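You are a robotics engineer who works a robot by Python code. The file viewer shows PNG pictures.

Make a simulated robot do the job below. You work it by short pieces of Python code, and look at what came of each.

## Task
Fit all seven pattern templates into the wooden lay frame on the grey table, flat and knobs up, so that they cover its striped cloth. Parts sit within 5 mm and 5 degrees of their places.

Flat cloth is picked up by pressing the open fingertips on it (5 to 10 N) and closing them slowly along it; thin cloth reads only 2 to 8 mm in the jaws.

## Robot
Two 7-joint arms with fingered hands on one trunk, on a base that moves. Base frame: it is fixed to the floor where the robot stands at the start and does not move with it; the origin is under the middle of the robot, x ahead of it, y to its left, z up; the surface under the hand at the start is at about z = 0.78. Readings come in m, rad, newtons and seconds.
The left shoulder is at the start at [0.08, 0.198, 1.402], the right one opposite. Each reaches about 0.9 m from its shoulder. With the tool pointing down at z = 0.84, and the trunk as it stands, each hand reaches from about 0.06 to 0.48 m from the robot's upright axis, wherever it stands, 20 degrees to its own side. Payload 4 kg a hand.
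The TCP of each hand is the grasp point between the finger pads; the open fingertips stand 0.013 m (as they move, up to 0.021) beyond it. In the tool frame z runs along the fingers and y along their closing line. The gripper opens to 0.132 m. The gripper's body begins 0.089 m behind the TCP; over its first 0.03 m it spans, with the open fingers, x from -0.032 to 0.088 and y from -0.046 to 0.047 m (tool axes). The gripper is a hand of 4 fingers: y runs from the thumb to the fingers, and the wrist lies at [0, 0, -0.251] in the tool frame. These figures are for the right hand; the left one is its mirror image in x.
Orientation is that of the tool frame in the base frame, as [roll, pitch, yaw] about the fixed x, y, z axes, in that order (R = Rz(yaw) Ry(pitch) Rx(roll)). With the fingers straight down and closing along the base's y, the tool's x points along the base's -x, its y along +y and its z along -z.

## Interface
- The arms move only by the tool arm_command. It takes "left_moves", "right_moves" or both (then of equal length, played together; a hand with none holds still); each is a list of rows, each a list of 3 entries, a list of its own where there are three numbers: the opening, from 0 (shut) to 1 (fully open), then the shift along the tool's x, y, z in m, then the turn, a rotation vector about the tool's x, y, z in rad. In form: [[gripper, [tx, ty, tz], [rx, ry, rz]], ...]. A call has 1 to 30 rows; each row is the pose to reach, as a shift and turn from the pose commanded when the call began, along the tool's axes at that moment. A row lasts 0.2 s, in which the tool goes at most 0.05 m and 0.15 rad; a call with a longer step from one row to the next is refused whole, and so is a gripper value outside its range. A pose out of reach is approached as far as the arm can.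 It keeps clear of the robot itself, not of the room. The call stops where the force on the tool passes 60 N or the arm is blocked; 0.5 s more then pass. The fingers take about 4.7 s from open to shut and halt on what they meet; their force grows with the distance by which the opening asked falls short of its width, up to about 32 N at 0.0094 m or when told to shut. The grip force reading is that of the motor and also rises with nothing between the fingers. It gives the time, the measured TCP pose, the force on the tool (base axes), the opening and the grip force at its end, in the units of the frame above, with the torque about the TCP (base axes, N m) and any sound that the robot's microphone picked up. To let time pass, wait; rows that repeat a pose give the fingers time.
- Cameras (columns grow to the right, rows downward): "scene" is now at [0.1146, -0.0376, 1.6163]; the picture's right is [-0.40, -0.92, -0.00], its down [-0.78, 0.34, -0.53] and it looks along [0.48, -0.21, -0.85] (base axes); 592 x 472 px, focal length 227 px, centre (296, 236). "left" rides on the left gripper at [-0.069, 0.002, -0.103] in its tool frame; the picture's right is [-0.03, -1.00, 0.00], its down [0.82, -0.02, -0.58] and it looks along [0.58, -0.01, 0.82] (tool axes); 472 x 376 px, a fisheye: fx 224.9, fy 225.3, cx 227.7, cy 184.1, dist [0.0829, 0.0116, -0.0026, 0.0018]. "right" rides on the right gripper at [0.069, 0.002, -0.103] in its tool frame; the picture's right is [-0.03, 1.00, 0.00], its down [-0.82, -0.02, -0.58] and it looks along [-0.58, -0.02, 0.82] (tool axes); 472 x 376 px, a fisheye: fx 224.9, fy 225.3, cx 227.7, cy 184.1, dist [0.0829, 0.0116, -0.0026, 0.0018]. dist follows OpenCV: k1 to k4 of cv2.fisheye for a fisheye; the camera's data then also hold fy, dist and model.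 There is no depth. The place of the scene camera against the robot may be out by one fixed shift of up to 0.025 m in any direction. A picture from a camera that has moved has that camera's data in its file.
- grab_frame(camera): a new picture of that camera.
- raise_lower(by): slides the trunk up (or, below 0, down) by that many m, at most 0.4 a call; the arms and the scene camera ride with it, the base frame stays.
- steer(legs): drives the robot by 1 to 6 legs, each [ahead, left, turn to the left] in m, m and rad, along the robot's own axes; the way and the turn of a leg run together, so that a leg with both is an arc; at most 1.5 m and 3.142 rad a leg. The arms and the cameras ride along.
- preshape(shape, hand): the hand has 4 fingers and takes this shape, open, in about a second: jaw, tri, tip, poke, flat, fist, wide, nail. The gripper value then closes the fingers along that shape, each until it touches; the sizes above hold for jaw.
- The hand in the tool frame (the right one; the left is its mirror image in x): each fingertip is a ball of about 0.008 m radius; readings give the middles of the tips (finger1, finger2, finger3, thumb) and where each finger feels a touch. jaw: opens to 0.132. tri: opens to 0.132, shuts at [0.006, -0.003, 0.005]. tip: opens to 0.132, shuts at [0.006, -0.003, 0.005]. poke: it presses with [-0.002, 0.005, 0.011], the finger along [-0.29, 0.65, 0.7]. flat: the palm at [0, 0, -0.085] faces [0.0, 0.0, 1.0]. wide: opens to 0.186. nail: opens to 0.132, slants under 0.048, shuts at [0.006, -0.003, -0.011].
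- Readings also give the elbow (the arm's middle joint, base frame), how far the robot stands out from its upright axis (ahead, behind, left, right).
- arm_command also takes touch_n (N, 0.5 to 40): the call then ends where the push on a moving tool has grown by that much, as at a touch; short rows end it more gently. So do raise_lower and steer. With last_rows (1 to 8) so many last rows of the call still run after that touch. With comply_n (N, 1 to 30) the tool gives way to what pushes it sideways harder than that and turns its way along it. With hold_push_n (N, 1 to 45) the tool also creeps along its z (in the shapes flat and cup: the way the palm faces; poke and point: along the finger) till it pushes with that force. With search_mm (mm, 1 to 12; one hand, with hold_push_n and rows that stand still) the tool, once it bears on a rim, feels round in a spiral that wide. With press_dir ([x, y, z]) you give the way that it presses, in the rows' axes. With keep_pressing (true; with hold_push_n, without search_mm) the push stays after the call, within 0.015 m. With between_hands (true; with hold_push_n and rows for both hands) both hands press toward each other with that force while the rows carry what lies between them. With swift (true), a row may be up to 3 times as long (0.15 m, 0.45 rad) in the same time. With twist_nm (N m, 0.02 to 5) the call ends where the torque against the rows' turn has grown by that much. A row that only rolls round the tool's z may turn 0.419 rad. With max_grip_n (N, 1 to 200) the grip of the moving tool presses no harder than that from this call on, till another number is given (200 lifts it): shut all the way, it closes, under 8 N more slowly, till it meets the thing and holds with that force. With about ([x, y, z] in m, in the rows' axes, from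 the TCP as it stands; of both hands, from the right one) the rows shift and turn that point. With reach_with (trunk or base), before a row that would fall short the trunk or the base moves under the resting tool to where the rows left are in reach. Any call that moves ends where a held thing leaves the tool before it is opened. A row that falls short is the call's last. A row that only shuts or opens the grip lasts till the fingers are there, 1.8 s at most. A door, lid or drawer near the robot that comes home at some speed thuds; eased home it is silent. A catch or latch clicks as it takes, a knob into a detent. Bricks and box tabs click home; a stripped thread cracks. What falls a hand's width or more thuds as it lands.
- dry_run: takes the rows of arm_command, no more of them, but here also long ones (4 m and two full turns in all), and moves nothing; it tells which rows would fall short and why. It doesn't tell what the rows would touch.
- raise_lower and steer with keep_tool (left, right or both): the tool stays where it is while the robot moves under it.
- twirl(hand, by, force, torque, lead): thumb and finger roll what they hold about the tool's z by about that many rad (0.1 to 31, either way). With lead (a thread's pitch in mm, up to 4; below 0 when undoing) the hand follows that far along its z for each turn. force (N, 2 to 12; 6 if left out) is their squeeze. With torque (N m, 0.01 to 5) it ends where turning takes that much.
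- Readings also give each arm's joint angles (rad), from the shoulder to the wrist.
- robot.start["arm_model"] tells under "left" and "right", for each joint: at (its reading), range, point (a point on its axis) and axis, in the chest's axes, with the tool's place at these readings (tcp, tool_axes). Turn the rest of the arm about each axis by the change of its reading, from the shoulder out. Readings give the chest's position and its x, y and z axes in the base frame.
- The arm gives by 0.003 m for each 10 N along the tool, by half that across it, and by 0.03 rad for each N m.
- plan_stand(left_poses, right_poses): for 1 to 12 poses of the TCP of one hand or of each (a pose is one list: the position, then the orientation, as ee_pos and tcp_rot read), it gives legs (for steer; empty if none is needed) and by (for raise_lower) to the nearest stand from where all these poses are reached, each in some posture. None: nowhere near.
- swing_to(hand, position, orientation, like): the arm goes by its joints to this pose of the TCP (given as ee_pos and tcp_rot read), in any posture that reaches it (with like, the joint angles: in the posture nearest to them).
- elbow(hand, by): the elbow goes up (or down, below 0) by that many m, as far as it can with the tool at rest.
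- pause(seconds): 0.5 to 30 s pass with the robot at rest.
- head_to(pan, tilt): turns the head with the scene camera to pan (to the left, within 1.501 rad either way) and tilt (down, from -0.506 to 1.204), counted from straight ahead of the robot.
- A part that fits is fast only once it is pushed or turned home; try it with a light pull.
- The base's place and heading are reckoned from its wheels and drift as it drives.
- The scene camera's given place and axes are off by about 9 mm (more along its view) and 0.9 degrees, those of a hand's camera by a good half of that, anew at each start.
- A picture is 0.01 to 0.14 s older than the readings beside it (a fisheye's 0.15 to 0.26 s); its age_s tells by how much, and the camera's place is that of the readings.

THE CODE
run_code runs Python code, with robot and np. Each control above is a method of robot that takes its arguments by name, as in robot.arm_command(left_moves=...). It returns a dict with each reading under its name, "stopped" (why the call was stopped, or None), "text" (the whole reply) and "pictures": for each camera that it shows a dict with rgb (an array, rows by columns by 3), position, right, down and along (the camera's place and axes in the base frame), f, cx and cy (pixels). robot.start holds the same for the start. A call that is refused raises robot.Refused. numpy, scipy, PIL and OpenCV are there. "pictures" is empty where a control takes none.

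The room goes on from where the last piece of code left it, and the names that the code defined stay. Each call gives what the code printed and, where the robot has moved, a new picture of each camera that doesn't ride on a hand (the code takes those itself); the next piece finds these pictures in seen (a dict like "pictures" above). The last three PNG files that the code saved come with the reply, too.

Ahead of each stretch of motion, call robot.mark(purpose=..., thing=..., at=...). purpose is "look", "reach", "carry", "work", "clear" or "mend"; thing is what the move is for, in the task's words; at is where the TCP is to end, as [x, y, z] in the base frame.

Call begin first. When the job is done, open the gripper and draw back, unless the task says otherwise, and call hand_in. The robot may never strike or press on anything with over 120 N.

Request:
begin()

```text
The code runs in /workdir/runs/start0.
time_s: 0.0
left_ee_pos: [0.5212, -0.0936, 1.0192]
left_tcp_rot: [3.141, 0.002, 3.141]
left_contact_force: [1.0, 0.0, 0.7]
left_wrist_torque: [0.01, 0.03, -0.02]
left_grip_width: 0.132
left_grip_force: 0.1
left_shape: jaw
left_fingertips: [[-0.0178, 0.074, 0.0048], [0.0176, 0.0742, 0.0045], [0.0186, -0.0737, 0.005], [-0.018, -0.0743, 0.0045]]
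left_joint angles: [-0.583, 0.709, -0.063, 1.407, 1.88, 2.826, -2.25]
left_elbow: [0.2791, 0.0652, 1.1623]
right_ee_pos: [0.3325, -0.4604, 0.9864]
right_tcp_rot: [3.141, 0.0, 3.14]
right_contact_force: [0.5, -1.2, 0.4]
right_wrist_torque: [0.01, 0.02, 0.01]
right_grip_width: 0.1318
right_grip_force: 0.0
right_shape: jaw
right_fingertips: [[0.0184, 0.0738, 0.0051], [-0.0177, 0.0739, 0.0049], [-0.0179, -0.0736, 0.0045], [0.0181, -0.074, 0.0048]]
right_joint angles: [0.808, -0.335, 0.974, 1.407, 1.901, 2.803, -0.478]
right_elbow: [0.1299, -0.2514, 1.1308]
trunk travel left (down, up): [-0.812, 0.028]
robot x, y, heading: [0.0002, -0.0018, 0.006]
stands out: [0.616, 0.275, 0.29, 0.544]
chest position: [0.0035, -0.0019, 1.4011]
chest axes: [[1.0, 0.0, -0.0021], [0.0, 1.0, 0.0015], [0.0021, -0.0015, 1.0]]
head pan, tilt: [-0.408, 1.016]
at 0 s; pictures: scene
```

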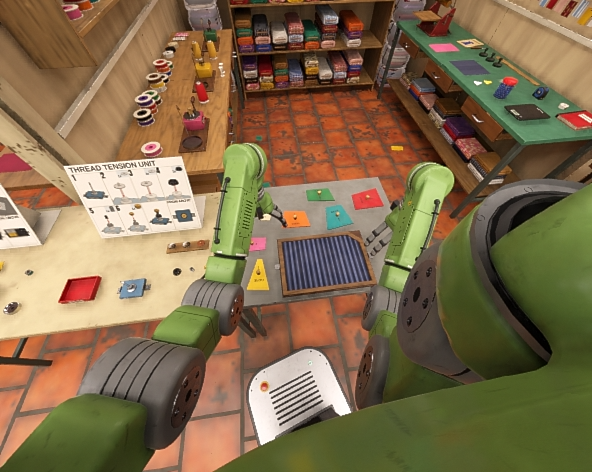

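```python
from PIL import Image
import cv2
print(robot.start.keys())
def save(p,name,scale=2,crop=None):
    im=Image.fromarray(np.array(p['rgb']).astype(np.uint8))
    if crop: im=im.crop(crop)
    im=im.resize((int(im.width*scale),int(im.height*scale)),Image.BICUBIC)
    im.save(name)
P={}
for c in ['scene','left','right']:
    r=robot.grab_frame(camera=c)
    P[c]=r['pictures'][c]
    print({k:v for k,v in P[c].items() if k!='rgb'})
print(r.keys())
save(P['scene'],'s.png',6,(220,150,420,320))
save(P['left'],'l.png',2.5)
save(P['right'],'r.png',2.5)
print(robot.start['arm_model'])
```

```text
dict_keys(['stopped', 'text', 'time_s', 'left_ee_pos', 'left_tcp_rot', 'left_contact_force', 'left_wrist_torque', 'left_grip_width', 'left_grip_force', 'left_shape', 'left_fingertips', 'left_joint angles', 'left_elbow', 'right_ee_pos', 'right_tcp_rot', 'right_contact_force', 'right_wrist_torque', 'right_grip_width', 'right_grip_force', 'right_shape', 'right_fingertips', 'right_joint angles', 'right_elbow', 'trunk travel left (down, up)', 'robot x, y, heading', 'stands out', 'chest position', 'chest axes', 'head pan, tilt', 'pictures', 'arm_model'])
{'position': array([ 0.1146, -0.0376,  1.6163]), 'right': array([-3.972e-01, -9.177e-01, -6.000e-04]), 'down': array([-0.7809,  0.3383, -0.5251]), 'along': array([ 0.4821, -0.2081, -0.8511]), 'f': 226.7, 'cx': 296.0, 'cy': 236.0, 'age_s': 0.027}
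{'position': array([ 0.5908, -0.0926,  1.1227]), 'right': array([ 2.570e-02, -9.997e-01, -1.000e-04]), 'down': array([-0.8151, -0.021 ,  0.5791]), 'along': array([-0.5788, -0.0148, -0.8153]), 'f': 224.9, 'cx': 227.7, 'cy': 184.1, 'fy': 225.3, 'dist': array([ 0.0829,  0.0116, -0.0026,  0.0018]), 'model': 'fisheye', 'age_s': 0.177}
{'position': array([ 0.2631, -0.4595,  1.0887]), 'right': array([2.580e-02, 9.997e-01, 2.000e-04]), 'down': array([ 0.8168, -0.0212,  0.5766]), 'along': array([ 0.5764, -0.0147, -0.8171]), 'f': 224.9, 'cx': 227.7, 'cy': 184.1, 'fy': 225.3, 'dist': array([ 0.0829,  0.0116, -0.0026,  0.0018]), 'model': 'fisheye', 'age_s': 0.167}
dict_keys(['stopped', 'text', 'taken', 'pictures'])
{'left': {'at': [-0.58294, 0.70825, -0.06266, 1.40743, 1.87989, 2.82516, -2.2499], 'range': [[-1.8675, 1.8675], [-1.15192, 2.16421], [-0.45379, 1.65806], [0.03491, 2.56563], [-2.86234, 2.86234], [-2.86234, 2.86234], [-3.00197, 3.00197]], 'point': [[0.0769, 0.1998, 0.1], [0.0771, 0.1996, 0.0], [0.1686, 0.1393, -0.1273], [0.2772, 0.0677, -0.2394], [0.3634, 0.0109, -0.2257], [0.5166, -0.0902, -0.129], [0.5168, -0.0903, -0.199]], 'axis': [[-0.0021, 0.0015, 1.0], [-0.5504, -0.8349, 0.0001], [-0.5504, -0.8349, 0.0001], [-0.5504, -0.8349, 0.0001], [-0.7387, 0.4869, -0.4661], [-0.5454, 0.6752, 0.4967], [-0.0033, 0.0025, 1.0]], 'slides': [False, False, False, False, False, False, False], 'tcp': [0.5174, -0.0908, -0.3804], 'tool_axes': [[-1.0, 0.0001, -0.0033], [0.0001, 1.0, -0.0025], [0.0033, -0.0025, -1.0]]}, 'right': {'at': [0.80791, -0.33441, 0.97459, 1.40674, 1.90066, 2.80317, -0.47857], 'range': [[-1.8675, 1.8675], [-1.15192, 2.16421], [-0.45379, 1.65806], [0.03491, 2.56563], [-2.86234, 2.86234], [-2.86234, 2.86234], [-3.00197, 3.00197]], 'point': [[0.0769, -0.1953, 0.1006],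 [0.0771, -0.1954, 0.0006], [0.0393, -0.1558, -0.1582], [0.1289, -0.2494, -0.271], [0.2002, -0.324, -0.258], [0.3275, -0.4572, -0.1625], [0.3277, -0.4573, -0.2325]], 'axis': [[0.0021, -0.0015, -1.0], [-0.7228, -0.691, -0.0005], [-0.7228, -0.691, -0.0005], [-0.7228, -0.691, -0.0005], [0.6132, -0.6418, 0.4605], [0.7704, -0.3997, -0.4968], [0.0034, -0.002, -1.0]], 'slides': [False, False, False, False, False, False, False], 'tcp': [0.3283, -0.4577, -0.4138], 'tool_axes': [[-1.0, -0.0001, -0.0034], [0.0, 1.0, -0.002], [0.0034, -0.002, -1.0]]}}
at 0 s; pictures: s.png, l.png, r.png
```

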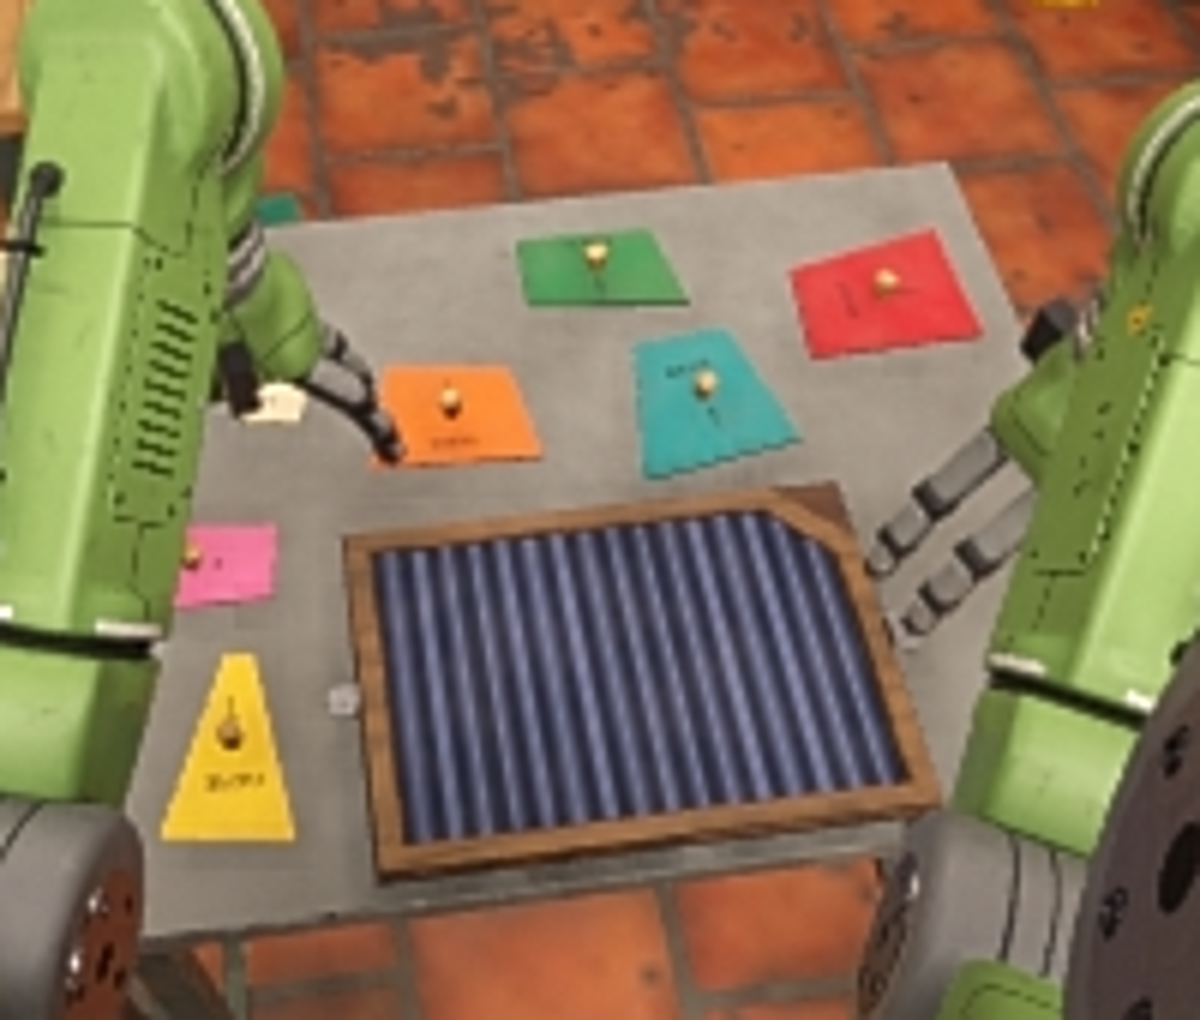

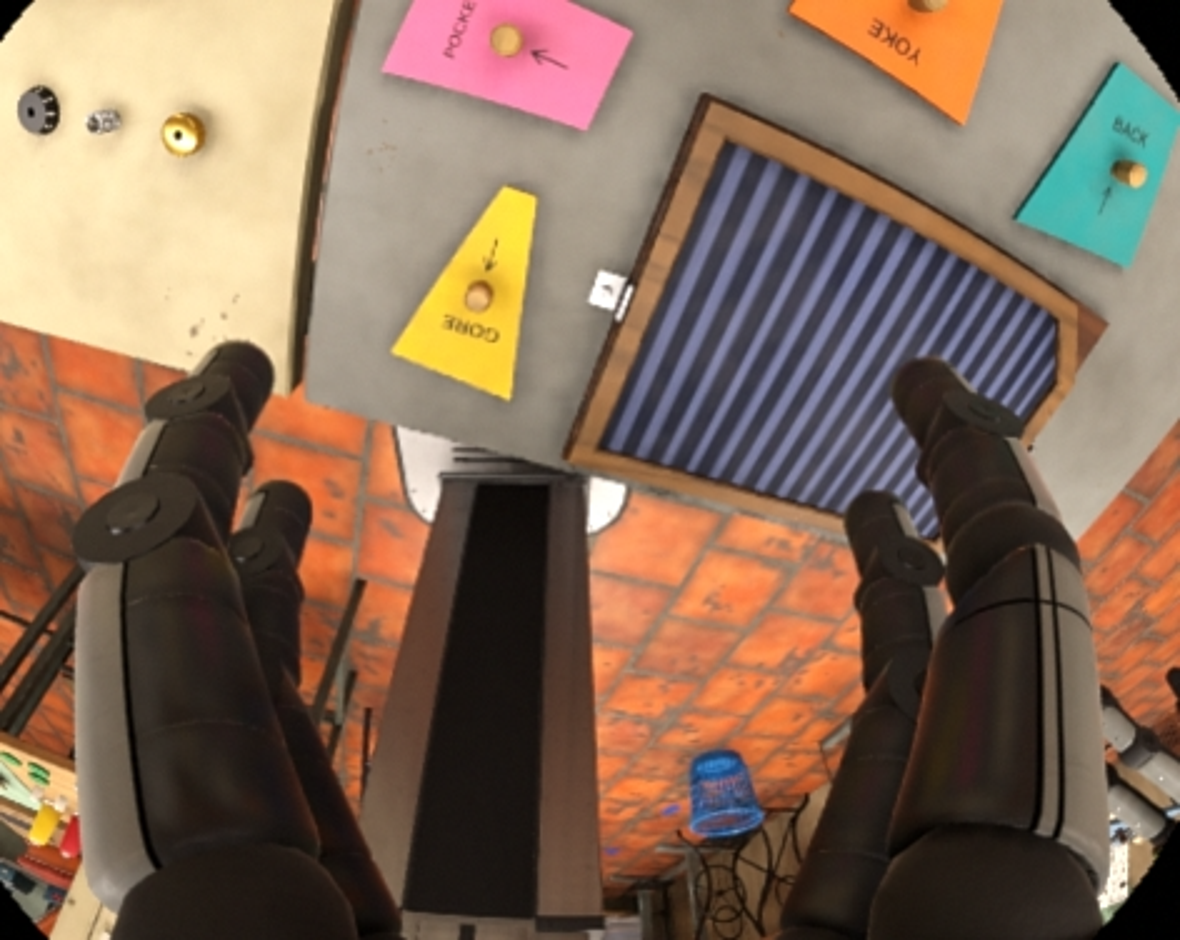

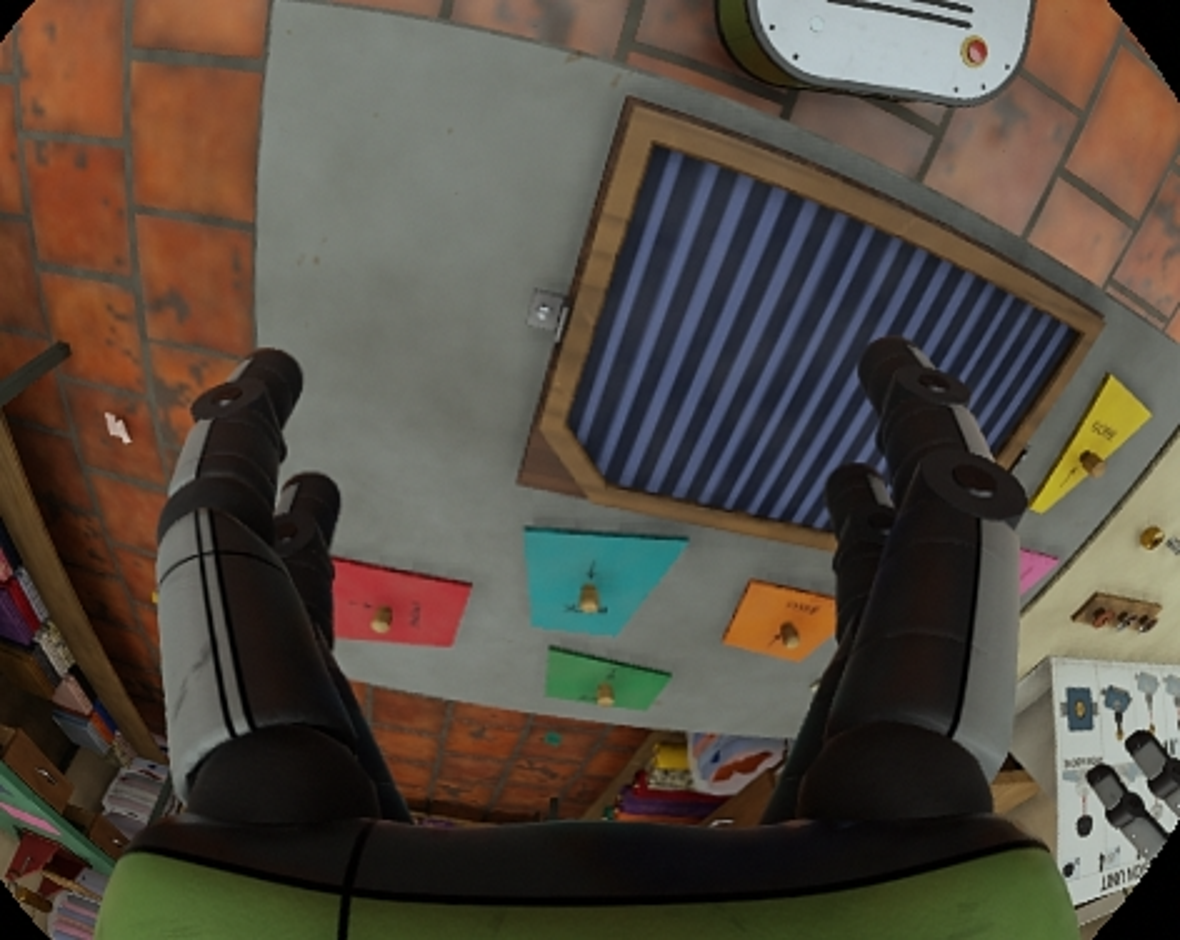

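```python
from scipy.spatial.transform import Rotation as Rot
def camR(p):
    M=np.array([p['right'],p['down'],p['along']]).T
    U,_,Vt=np.linalg.svd(M); return U@Vt
def proj(p,X):
    X=np.asarray(X,float); sh=X.shape[:-1]
    Q=(X.reshape(-1,3)-p['position'])@camR(p)
    if p.get('model')=='fisheye':
        r=np.hypot(Q[:,0],Q[:,1]); th=np.arctan2(r,Q[:,2]); k=p['dist']
        td=th*(1+k[0]*th**2+k[1]*th**4+k[2]*th**6+k[3]*th**8)
        s=td/np.maximum(r,1e-9)
        u=p['f']*Q[:,0]*s+p['cx']; v=p['fy']*Q[:,1]*s+p['cy']
    else:
        u=p['f']*Q[:,0]/Q[:,2]+p['cx']; v=p['f']*Q[:,1]/Q[:,2]+p['cy']
    return np.stack([u,v],-1).reshape(sh+(2,))
def ray(p,uv):
    uv=np.asarray(uv,float).reshape(-1,2)
    x=(uv[:,0]-p['cx'])/p['f']; y=(uv[:,1]-p['cy'])/p.get('fy',p['f'])
    if p.get('model')=='fisheye':
        td=np.hypot(x,y); th=td.copy(); k=p['dist']
        for _ in range(20):
            f=th*(1+k[0]*th**2+k[1]*th**4+k[2]*th**6+k[3]*th**8)-td
            df=1+3*k[0]*th**2+5*k[1]*th**4+7*k[2]*th**6+9*k[3]*th**8
            th=th-f/df
        s=np.sin(th)/np.maximum(td,1e-9)
        d=np.stack([x*s,y*s,np.cos(th)],-1)
    else:
        d=np.stack([x,y,np.ones_like(x)],-1); d/=np.linalg.norm(d,axis=1,keepdims=True)
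    return d@camR(p).T
def back(p,uv,z):
    d=ray(p,uv); t=(z-p['position'][2])/d[:,2]
    return p['position']+d*t[:,None]
def ortho(p,z,x0,x1,y0,y1,res=0.001):
    # image up = +x, image left = +y
    xs=np.arange(x1,x0,-res); ys=np.arange(y1,y0,-res)
    X,Y=np.meshgrid(xs,ys,indexing='ij')
    uv=proj(p,np.stack([X,Y,np.full_like(X,z)],-1)).astype(np.float32)
    return cv2.remap(np.array(p['rgb']).astype(np.uint8),uv[...,0],uv[...,1],cv2.INTER_CUBIC)
def grid(im,x0,x1,y0,y1,res,step=0.05):
    im=im.copy()
    for x in np.arange(np.ceil(x0/step)*step,x1,step):
        r=int(round((x1-x)/res)); cv2.line(im,(0,r),(12,r),(255,255,0),1); cv2.putText(im,'%.2f'%x,(14,r+4),0,0.4,(255,255,0),1)
        for y in np.arange(np.ceil(y0/step)*step,y1,step):
            c=int(round((y1-y)/res)); cv2.circle(im,(c,r),1,(255,255,255),-1)
    for y in np.arange(np.ceil(y0/step)*step,y1,step):
        c=int(round((y1-y)/res)); cv2.line(im,(c,0),(c,12),(255,255,0),1); cv2.putText(im,'%.2f'%y,(c-16,24),0,0.4,(255,255,0),1)
    return im
B=(0.1,0.85,-0.75,0.1)
for c in P:
    Image.fromarray(grid(ortho(P[c],0.783,*B,res=0.00075),*B,0.00075)).save(c+'_o.png')
```

```text
at 0 s; pictures: scene_o.png, left_o.png, right_o.png
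```

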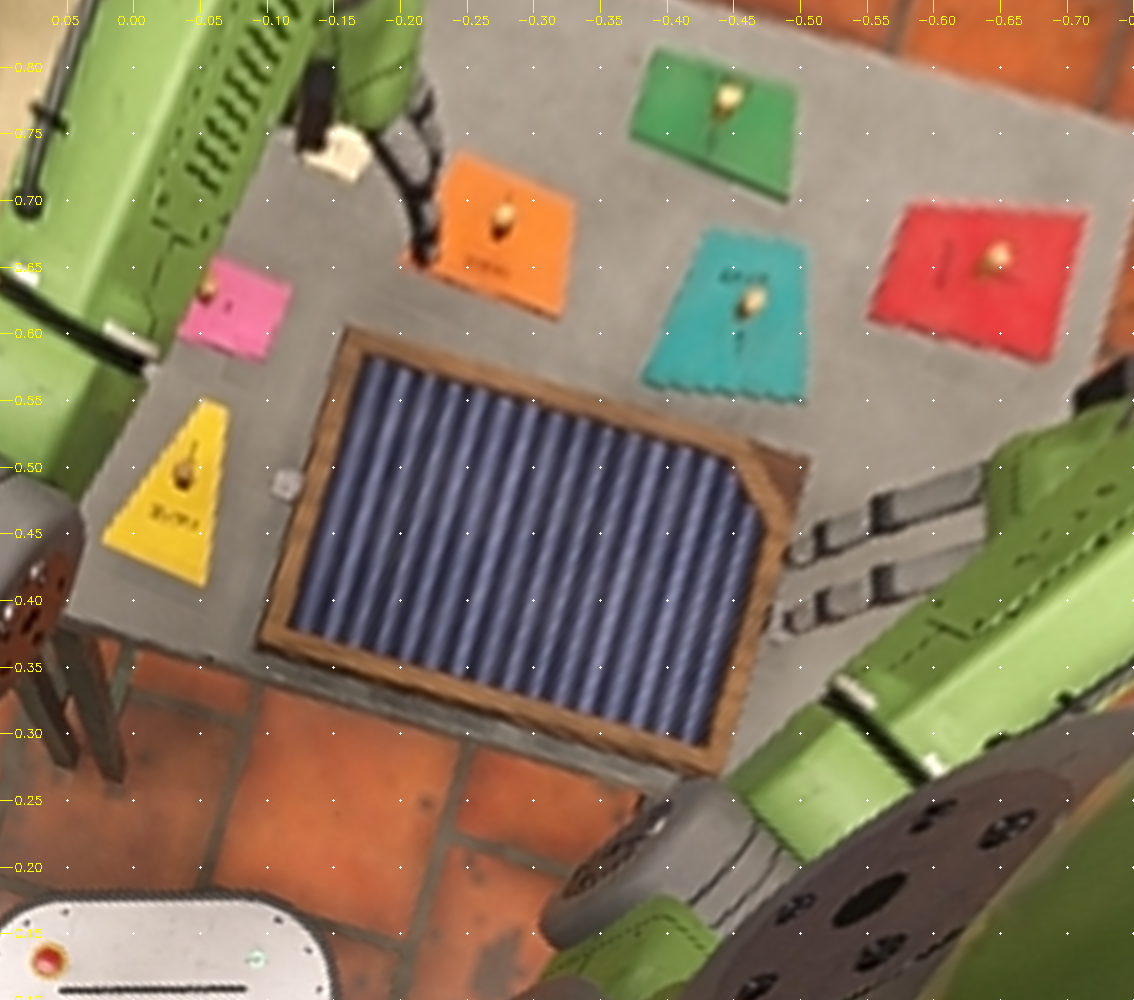

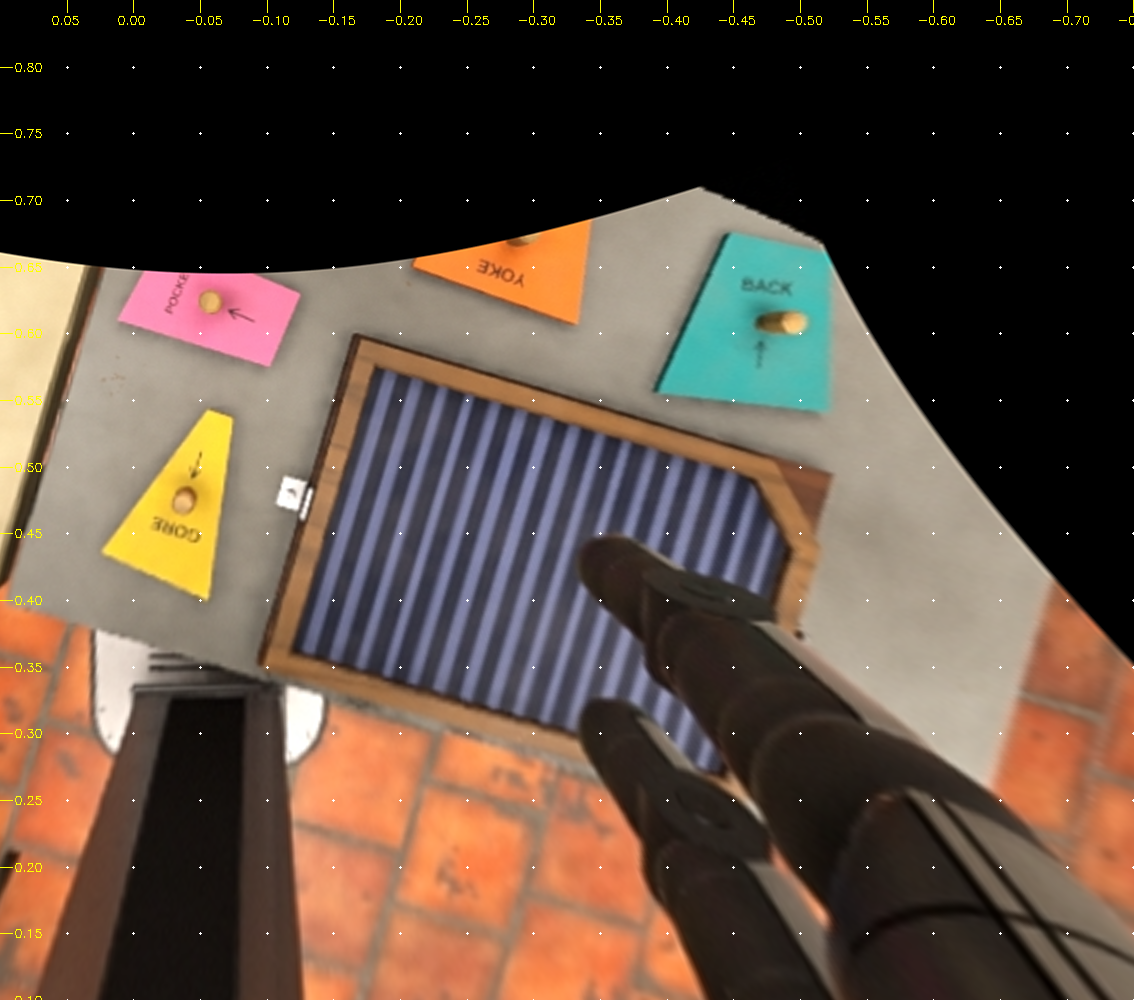

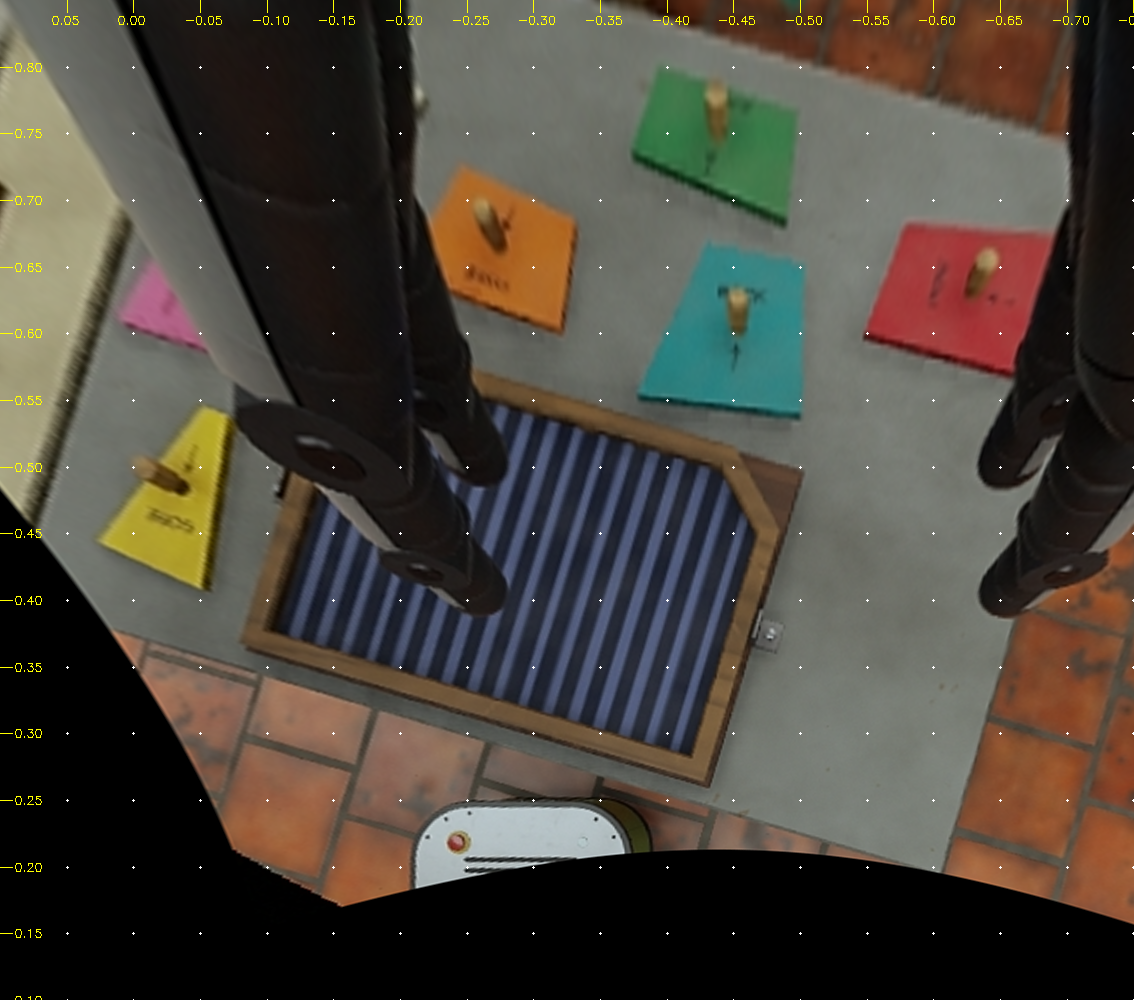

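```python
def tri(obs):
    A=np.zeros((3,3));b=np.zeros(3)
    for p,uv in obs:
        d=ray(p,uv)[0];M=np.eye(3)-np.outer(d,d);A+=M;b+=M@p['position']
    X=np.linalg.solve(A,b)
    return X,[np.round(proj(p,X)-uv,1) for p,uv in obs]
np.set_printoptions(precision=4,suppress=True,linewidth=160)
X,e=tri([(P['scene'],(264,386)),(P['right'],(975/2.5,51/2.5))]);print('button',X,e)
zb=X[2]-0.015
print('base front',back(P['scene'],[(258,372),(285,358),(315,347),(350,410),(258,442)],zb))
print('column foot',back(P['left'],[(442/2.5,478/2.5),(586/2.5,478/2.5)],zb))
for uv in [(365/2.5,800/2.5),(402/2.5,915/2.5),(603/2.5,915/2.5)]:
    d=ray(P['left'],uv)[0];print(d,[P['left']['position']+d*(x-P['left']['position'][0])/d[0] for x in (-0.05,0.0,0.05)])
print('leg feet',back(P['scene'],[(265,335),(253,337)],0.0))
pk={'yellow':(0.48,-0.035),'pink':(0.62,-0.055),'cream':(0.77,-0.14),'orange':(0.665,-0.275),'green':(0.745,-0.44),'teal':(0.605,-0.455),'red':(0.635,-0.635)}
L=[[*pk[k],0.80,np.pi,0,np.pi] for k in ['yellow','pink','cream','orange']]+[[0.40,-0.25,z,np.pi,0,np.pi] for z in (0.81,0.87)]+[[0.34,-0.41,z,np.pi,0,np.pi] for z in (0.81,0.87)]+[[0.45,-0.42,0.81,np.pi,0,np.pi]]
R_=[[*pk[k],0.80,np.pi,0,np.pi] for k in ['green','teal','red']]+[[0.42,-0.19,z,np.pi,0,np.pi] for z in (0.81,0.87)]+[[0.37,-0.33,z,np.pi,0,np.pi] for z in (0.81,0.87)]
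print(robot.plan_stand(left_poses=L,right_poses=R_)['text'])
save(P['scene'],'s.png',3,(120,120,520,472))
```

```text
button [0.1407 0.1272 0.2616] [array([-0.2, -0.4]), array([-0.1, -0.5])]
base front [[ 0.2088  0.1371  0.2466]
 [ 0.2126 -0.0152  0.2466]
 [ 0.1967 -0.1851  0.2466]
 [-0.1168 -0.22    0.2466]
 [-0.0514  0.2235  0.2466]]
column foot [[-0.0807  0.1425  0.2466]
 [-0.0728 -0.1423  0.2466]]
[-0.8969  0.3002 -0.3248] [array([-0.05  ,  0.1219,  0.8906]), array([0.    , 0.1052, 0.9087]), array([0.05  , 0.0884, 0.9268])]
[-0.9597  0.2264 -0.1665] [array([-0.05  ,  0.0585,  1.0116]), array([0.    , 0.0467, 1.0202]), array([0.05  , 0.035 , 1.0289])]
[-0.9799 -0.0767 -0.1843] [array([-0.05  , -0.1428,  1.0022]), array([ 0.    , -0.1389,  1.0116]), array([ 0.05 , -0.135,  1.021])]
leg feet [[0.4069 0.0599 0.    ]
 [0.4267 0.1363 0.    ]]
legs: None
by: None
at 0 s; pictures: scene, s.png
```

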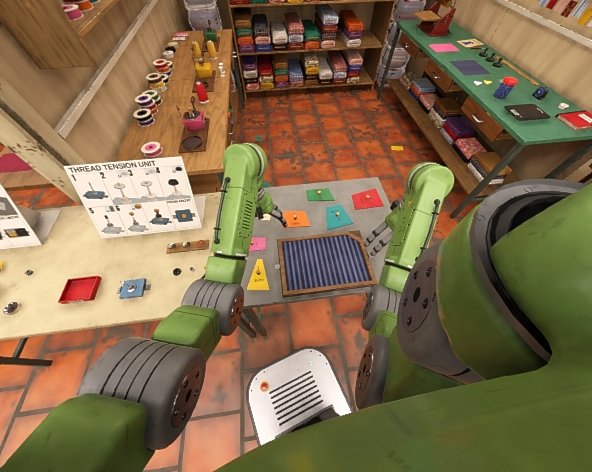

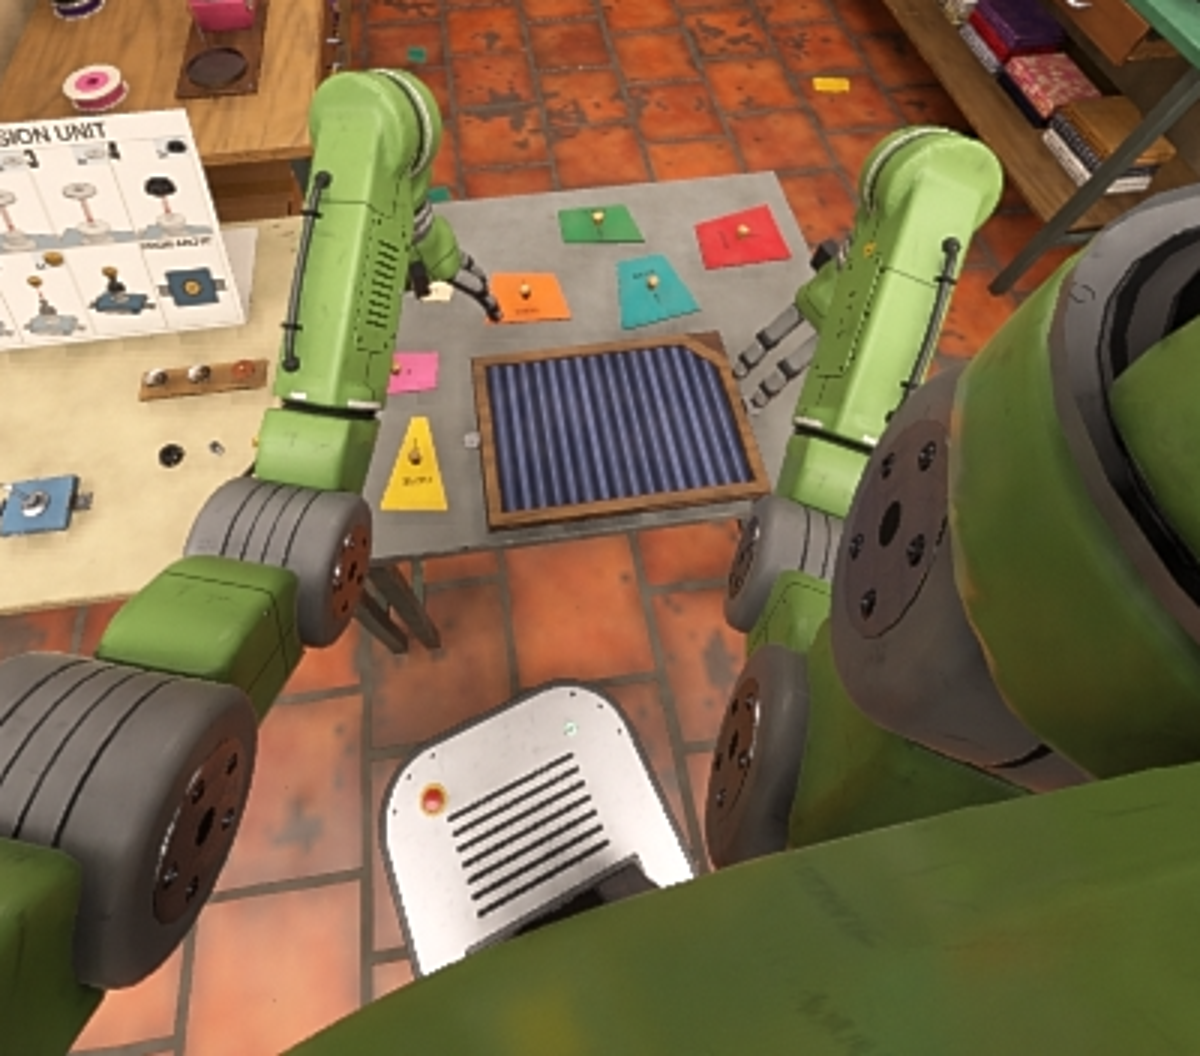

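```python
from scipy.optimize import least_squares
AM=robot.start['arm_model']
def fk(h,q):
    m=AM[h];R=np.eye(3);t=np.zeros(3);pts=[]
    for i in range(7):
        a=np.array(m['axis'][i]);a/=np.linalg.norm(a);p=np.array(m['point'][i])
        pts.append(R@p+t)
        Ri=cv2.Rodrigues(a*(q[i]-m['at'][i]))[0]
        t=R@(p-Ri@p)+t;R=R@Ri
    return R@np.array(m['tcp'])+t,R@np.array(m['tool_axes']).T,np.array(pts)
# planar workspace: d (horizontal from shoulder), h (TCP below shoulder)
m=AM['left'];rg=np.array(m['range'])
def ang(i,j):
    v=np.array(m['point'][j])-np.array(m['point'][i]);hd=np.array([0.8349,-0.5504,0]);return np.hypot(v@hd,v[2]),np.arctan2(v[2],v@hd)
(L1,a1),(L2,a2),(L3,a3)=ang(1,2),ang(2,3),ang(3,5);print(L1,a1,L2,a2,L3,a3)
g=[np.linspace(*rg[i],90) for i in (1,2,3)]
q2,q3,q4=np.meshgrid(*g,indexing='ij');d2=q2-m['at'][1];d3=d2+q3-m['at'][2];d4=d3+q4-m['at'][3]
D=L1*np.cos(a1+d2)+L2*np.cos(a2+d3)+L3*np.cos(a3+d4);H=L1*np.sin(a1+d2)+L2*np.sin(a2+d3)+L3*np.sin(a3+d4)-0.251
ok=(d4<0.005)&(d4>-2.5)
for h in np.arange(-0.25,-0.65,-0.025):
    s=ok&(abs(H-h)<0.004)&(D>0);print(round(h,3),D[s].min().round(3),D[s].max().round(3))
```

```text
0.16796906778124626 -0.8600537586128959 0.1717174976707045 -0.7112964588154367 0.3072991625005971 0.3674737976990746
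-0.25 0.457 0.647
-0.275 0.439 0.647
-0.3 0.41 0.645
-0.325 0.365 0.643
-0.35 0.232 0.64
-0.375 0.083 0.636
-0.4 0.075 0.63
-0.425 0.064 0.624
-0.45 0.049 0.617
-0.475 0.032 0.608
-0.5 0.008 0.598
-0.525 0.0 0.587
-0.55 0.001 0.575
-0.575 0.001 0.562
-0.6 0.001 0.547
-0.625 0.0 0.53
at 0 s; pictures: none, as the robot has not moved
```

```python
S=robot.start
def Rdown(yaw): return Rot.from_euler('xyz',[np.pi,0,yaw]).as_matrix()
def Rof(rpy): return Rot.from_euler('xyz',rpy).as_matrix()
def row(p0,R0,p,R,g): return [float(g),[float(v) for v in R0.T@(np.array(p)-p0)],[float(v) for v in Rot.from_matrix(R0.T@R).as_rotvec()]]
p0=np.array(S['left_ee_pos']);R0=Rof(S['left_tcp_rot'])
for t in [(0.62,0.198,0.84),(0.66,0.198,0.92),(0.25,0.1,0.92),(0.25,0.1,1.0),(0.25,0.0,1.0),(0.25,-0.1,0.92),(0.25,-0.1,1.0)]:
    print(t,robot.dry_run(left_moves=[row(p0,R0,t,R0,1)])['text'])
for k in pk:
    for h in ('left','right'):
        print(k,h,robot.plan_stand(**{h+'_poses':[[*pk[k],0.80,np.pi,0,np.pi]]})['text'].replace('\n',' '))
```

```text
(0.62, 0.198, 0.84) every row is in reach
left fingertips at the last pose, as now bent (base frame): [[0.637, 0.273, 0.835], [0.601, 0.273, 0.835], [0.601, 0.125, 0.835], [0.637, 0.125, 0.835]]
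(0.66, 0.198, 0.92) every row is in reach
left fingertips at the last pose, as now bent (base frame): [[0.677, 0.273, 0.915], [0.641, 0.273, 0.915], [0.641, 0.125, 0.915], [0.677, 0.125, 0.915]]
(0.25, 0.1, 0.92) every row is in reach
left fingertips at the last pose, as now bent (base frame): [[0.267, 0.175, 0.916], [0.231, 0.175, 0.916], [0.231, 0.027, 0.916], [0.267, 0.027, 0.916]]
(0.25, 0.1, 1.0) every row is in reach
left fingertips at the last pose, as now bent (base frame): [[0.267, 0.175, 0.996], [0.231, 0.175, 0.996], [0.231, 0.027, 0.996], [0.267, 0.027, 0.996]]
(0.25, 0.0, 1.0) every row is in reach
left fingertips at the last pose, as now bent (base frame): [[0.267, 0.075, 0.996], [0.231, 0.075, 0.996], [0.231, -0.073, 0.996], [0.267, -0.073, 0.996]]
(0.25, -0.1, 0.92) every row is in reach
left fingertips at the last pose, as now bent (base frame): [[0.267, -0.025, 0.916], [0.231, -0.025, 0.916], [0.231, -0.173, 0.916], [0.267, -0.173, 0.916]]
(0.25, -0.1, 1.0) every row is in reach
left fingertips at the last pose, as now bent (base frame): [[0.267, -0.025, 0.996], [0.231, -0.025, 0.996], [0.231, -0.173, 0.996], [0.267, -0.173, 0.996]]
yellow left legs: [] by: -0.2
yellow right legs: [[0.075, 0.0, 0.0]] by: 0.0
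pink left legs: [[0.075, -0.075, 0.0]] by: -0.2
pink right legs: [[0.075, 0.0, 0.0], [0.0, 0.0, 0.262]] by: -0.1
cream left legs: [[0.225, -0.225, 0.0]] by: -0.2
cream right legs: [[0.15, -0.15, 0.0], [0.0, 0.0, 0.524]] by: -0.2
orange left legs: [[0.225, -0.225, 0.0]] by: -0.1
orange right legs: [[0.075, 0.0, 0.0]] by: -0.3
green left legs: [[0.225, -0.225, 0.0], [0.0, 0.0, -0.524]] by: -0.2
green right legs: [[0.225, -0.225, 0.0]] by: -0.1
teal left legs: [[0.225, -0.225, 0.0], [0.0, 0.0, -0.262]] by: -0.2
teal right legs: [[0.075, -0.075, 0.0]] by: -0.2
red left legs: [[0.225, -0.225, 0.0], [0.0, 0.0, -1.047]] by: -0.2
red right legs: [[0.15, -0.15, 0.0]] by: -0.2
at 0 s; pictures: scene
```

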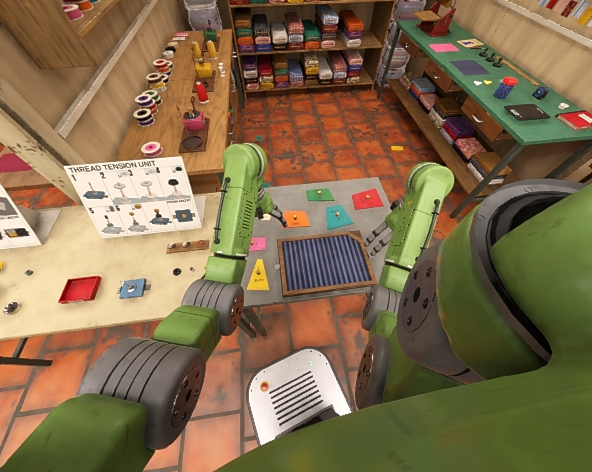

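```python
import pickle
LOG=[]
def snap(cams,tag,state):
    out={}
    for c in cams:
        p=dict(robot.grab_frame(camera=c)['pictures'][c]);p['cam']=c;p['tag']=tag;p['S']={k:v for k,v in state.items() if k not in('pictures','text','arm_model')};p['id']=len(LOG)
        LOG.append(p);out[c]=p
    return out
snap(['scene','left','right'],'start',robot.start)
th=-0.276-0.006
dw=np.array([0.138,-0.210])-np.array([0.0002,-0.0018]);c,s=np.cos(0.006),np.sin(0.006);db=np.array([[c,s],[-s,c]])@dw
V=np.array([[np.sin(th)/th,-(1-np.cos(th))/th],[(1-np.cos(th))/th,np.sin(th)/th]]);v=np.linalg.solve(V,db);print(v)
robot.mark(purpose='reach',thing='pattern templates on the grey table',at=[0.614,-0.442,1.019])
S=robot.steer(legs=[[float(v[0]),float(v[1]),float(th)]]);print(S['text'])
P=snap(['scene','left','right'],'stand',S)
save(P['left'],'l.png',2.5);save(P['right'],'r.png',2.5)
```

```text
[ 0.1651 -0.1884]
time_s: 2.4
left_ee_pos: [0.6116, -0.4501, 1.0181]
left_tcp_rot: [3.139, -0.003, 2.86]
left_contact_force: [-0.2, -0.5, -0.2]
left_wrist_torque: [0.01, 0.01, 0.0]
left_grip_width: 0.132
left_grip_force: 0.1
left_shape: jaw
left_fingertips: [[-0.0178, 0.074, 0.0048], [0.0176, 0.0742, 0.0045], [0.0186, -0.0737, 0.005], [-0.018, -0.0743, 0.0045]]
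left_joint angles: [-0.583, 0.709, -0.061, 1.405, 1.876, 2.827, -2.253]
left_elbow: [0.4217, -0.2281, 1.1599]
right_ee_pos: [0.3277, -0.7494, 0.9839]
right_tcp_rot: [3.139, -0.003, 2.859]
right_contact_force: [-0.3, -0.6, -0.2]
right_wrist_torque: [0.02, -0.01, -0.01]
right_grip_width: 0.1318
right_grip_force: 0.1
right_shape: jaw
right_fingertips: [[0.0184, 0.0738, 0.0051], [-0.0177, 0.0739, 0.0049], [-0.0179, -0.0736, 0.0045], [0.0181, -0.074, 0.0048]]
right_joint angles: [0.808, -0.333, 0.977, 1.401, 1.899, 2.805, -0.48]
right_elbow: [0.1941, -0.4902, 1.1332]
trunk travel left (down, up): [-0.812, 0.028]
robot x, y, heading: [0.1373, -0.2102, -0.278]
stands out: [0.618, 0.275, 0.287, 0.545]
chest position: [0.1396, -0.2174, 1.4016]
chest axes: [[0.9603, -0.279, -0.0033], [0.279, 0.9603, 0.0032], [0.0023, -0.004, 1.0]]
head pan, tilt: [-0.408, 1.016]
at 2 s; pictures: scene, l.png, r.png
```

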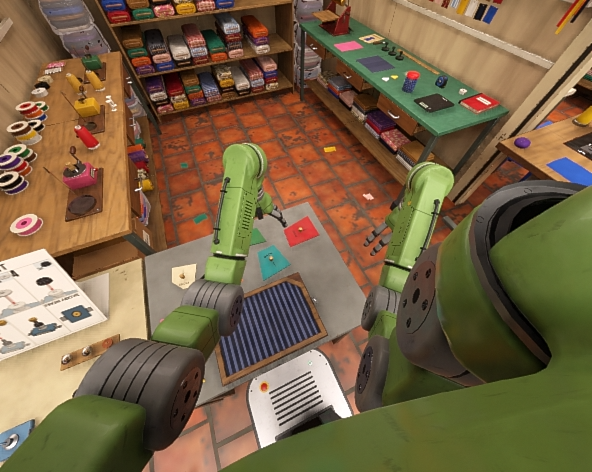

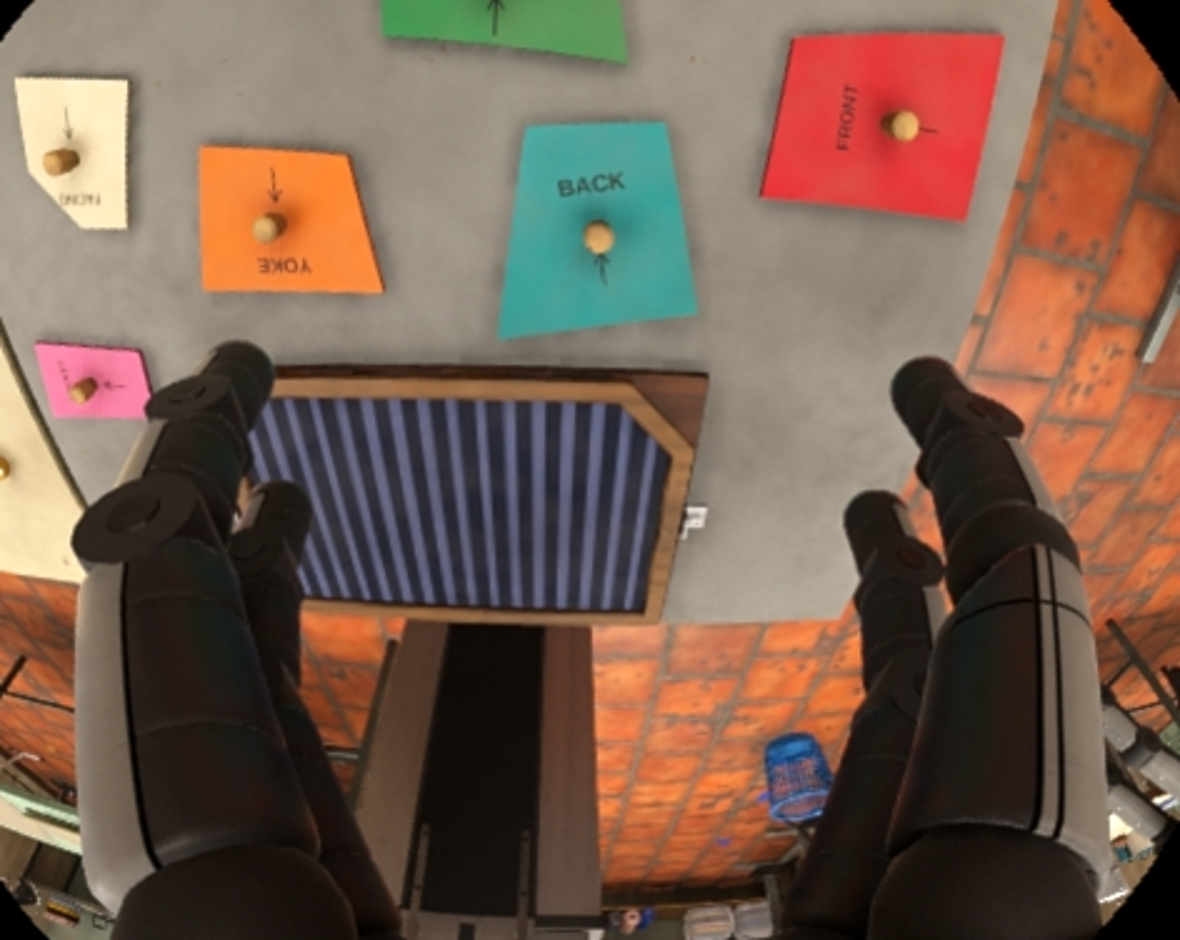

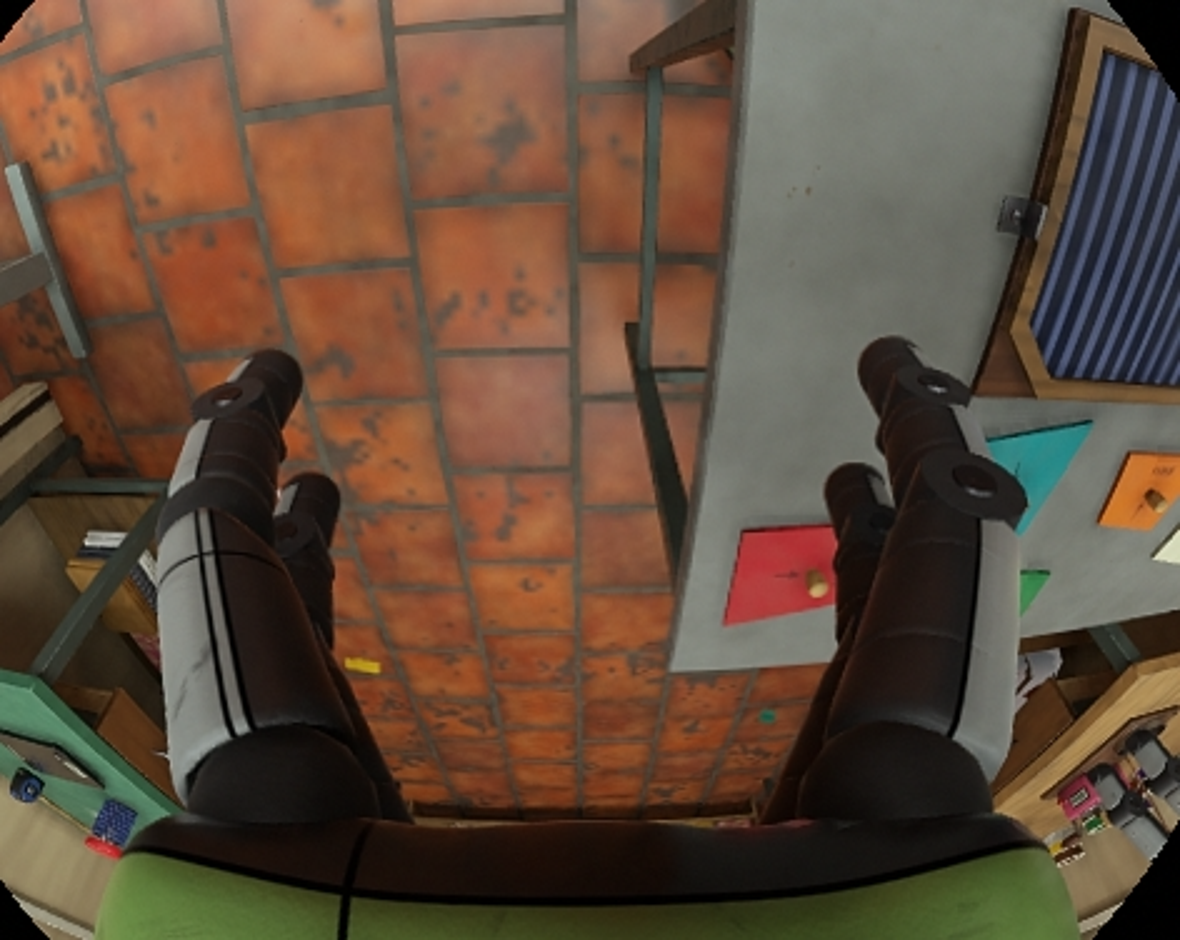

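```python
robot.mark(purpose='reach',thing='teal BACK template',at=[0.612,-0.450,0.898])
S=robot.raise_lower(by=-0.12);print(S['text'])
P=snap(['scene','left','right'],'low',S)
save(P['left'],'l.png',2.5);save(P['right'],'r.png',2.5)
```

```text
time_s: 4.4
left_ee_pos: [0.6114, -0.4486, 0.8994]
left_tcp_rot: [3.14, -0.001, 2.86]
left_contact_force: [0.1, 0.2, 0.0]
left_wrist_torque: [0.0, 0.01, 0.01]
left_grip_width: 0.132
left_grip_force: 0.0
left_shape: jaw
left_fingertips: [[-0.0178, 0.074, 0.0048], [0.0176, 0.0742, 0.0045], [0.0186, -0.0737, 0.005], [-0.018, -0.0743, 0.0045]]
left_joint angles: [-0.585, 0.717, -0.073, 1.41, 1.883, 2.822, -2.246]
left_elbow: [0.4255, -0.2274, 1.0426]
right_ee_pos: [0.3276, -0.7468, 0.8657]
right_tcp_rot: [3.141, -0.002, 2.859]
right_contact_force: [-0.4, -0.1, -0.7]
right_wrist_torque: [0.01, 0.0, -0.02]
right_grip_width: 0.1318
right_grip_force: 0.1
right_shape: jaw
right_fingertips: [[0.0184, 0.0738, 0.0051], [-0.0177, 0.0739, 0.0049], [-0.0179, -0.0736, 0.0045], [0.0181, -0.074, 0.0048]]
right_joint angles: [0.808, -0.33, 0.972, 1.403, 1.902, 2.803, -0.478]
right_elbow: [0.1933, -0.4936, 1.0103]
trunk travel left (down, up): [-0.692, 0.148]
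robot x, y, heading: [0.1372, -0.2099, -0.278]
stands out: [0.616, 0.275, 0.29, 0.544]
chest position: [0.1392, -0.2134, 1.2832]
chest axes: [[0.9603, -0.2788, -0.002], [0.2788, 0.9603, 0.0016], [0.0015, -0.0021, 1.0]]
head pan, tilt: [-0.408, 1.016]
at 4 s; pictures: scene, l.png, r.png
```

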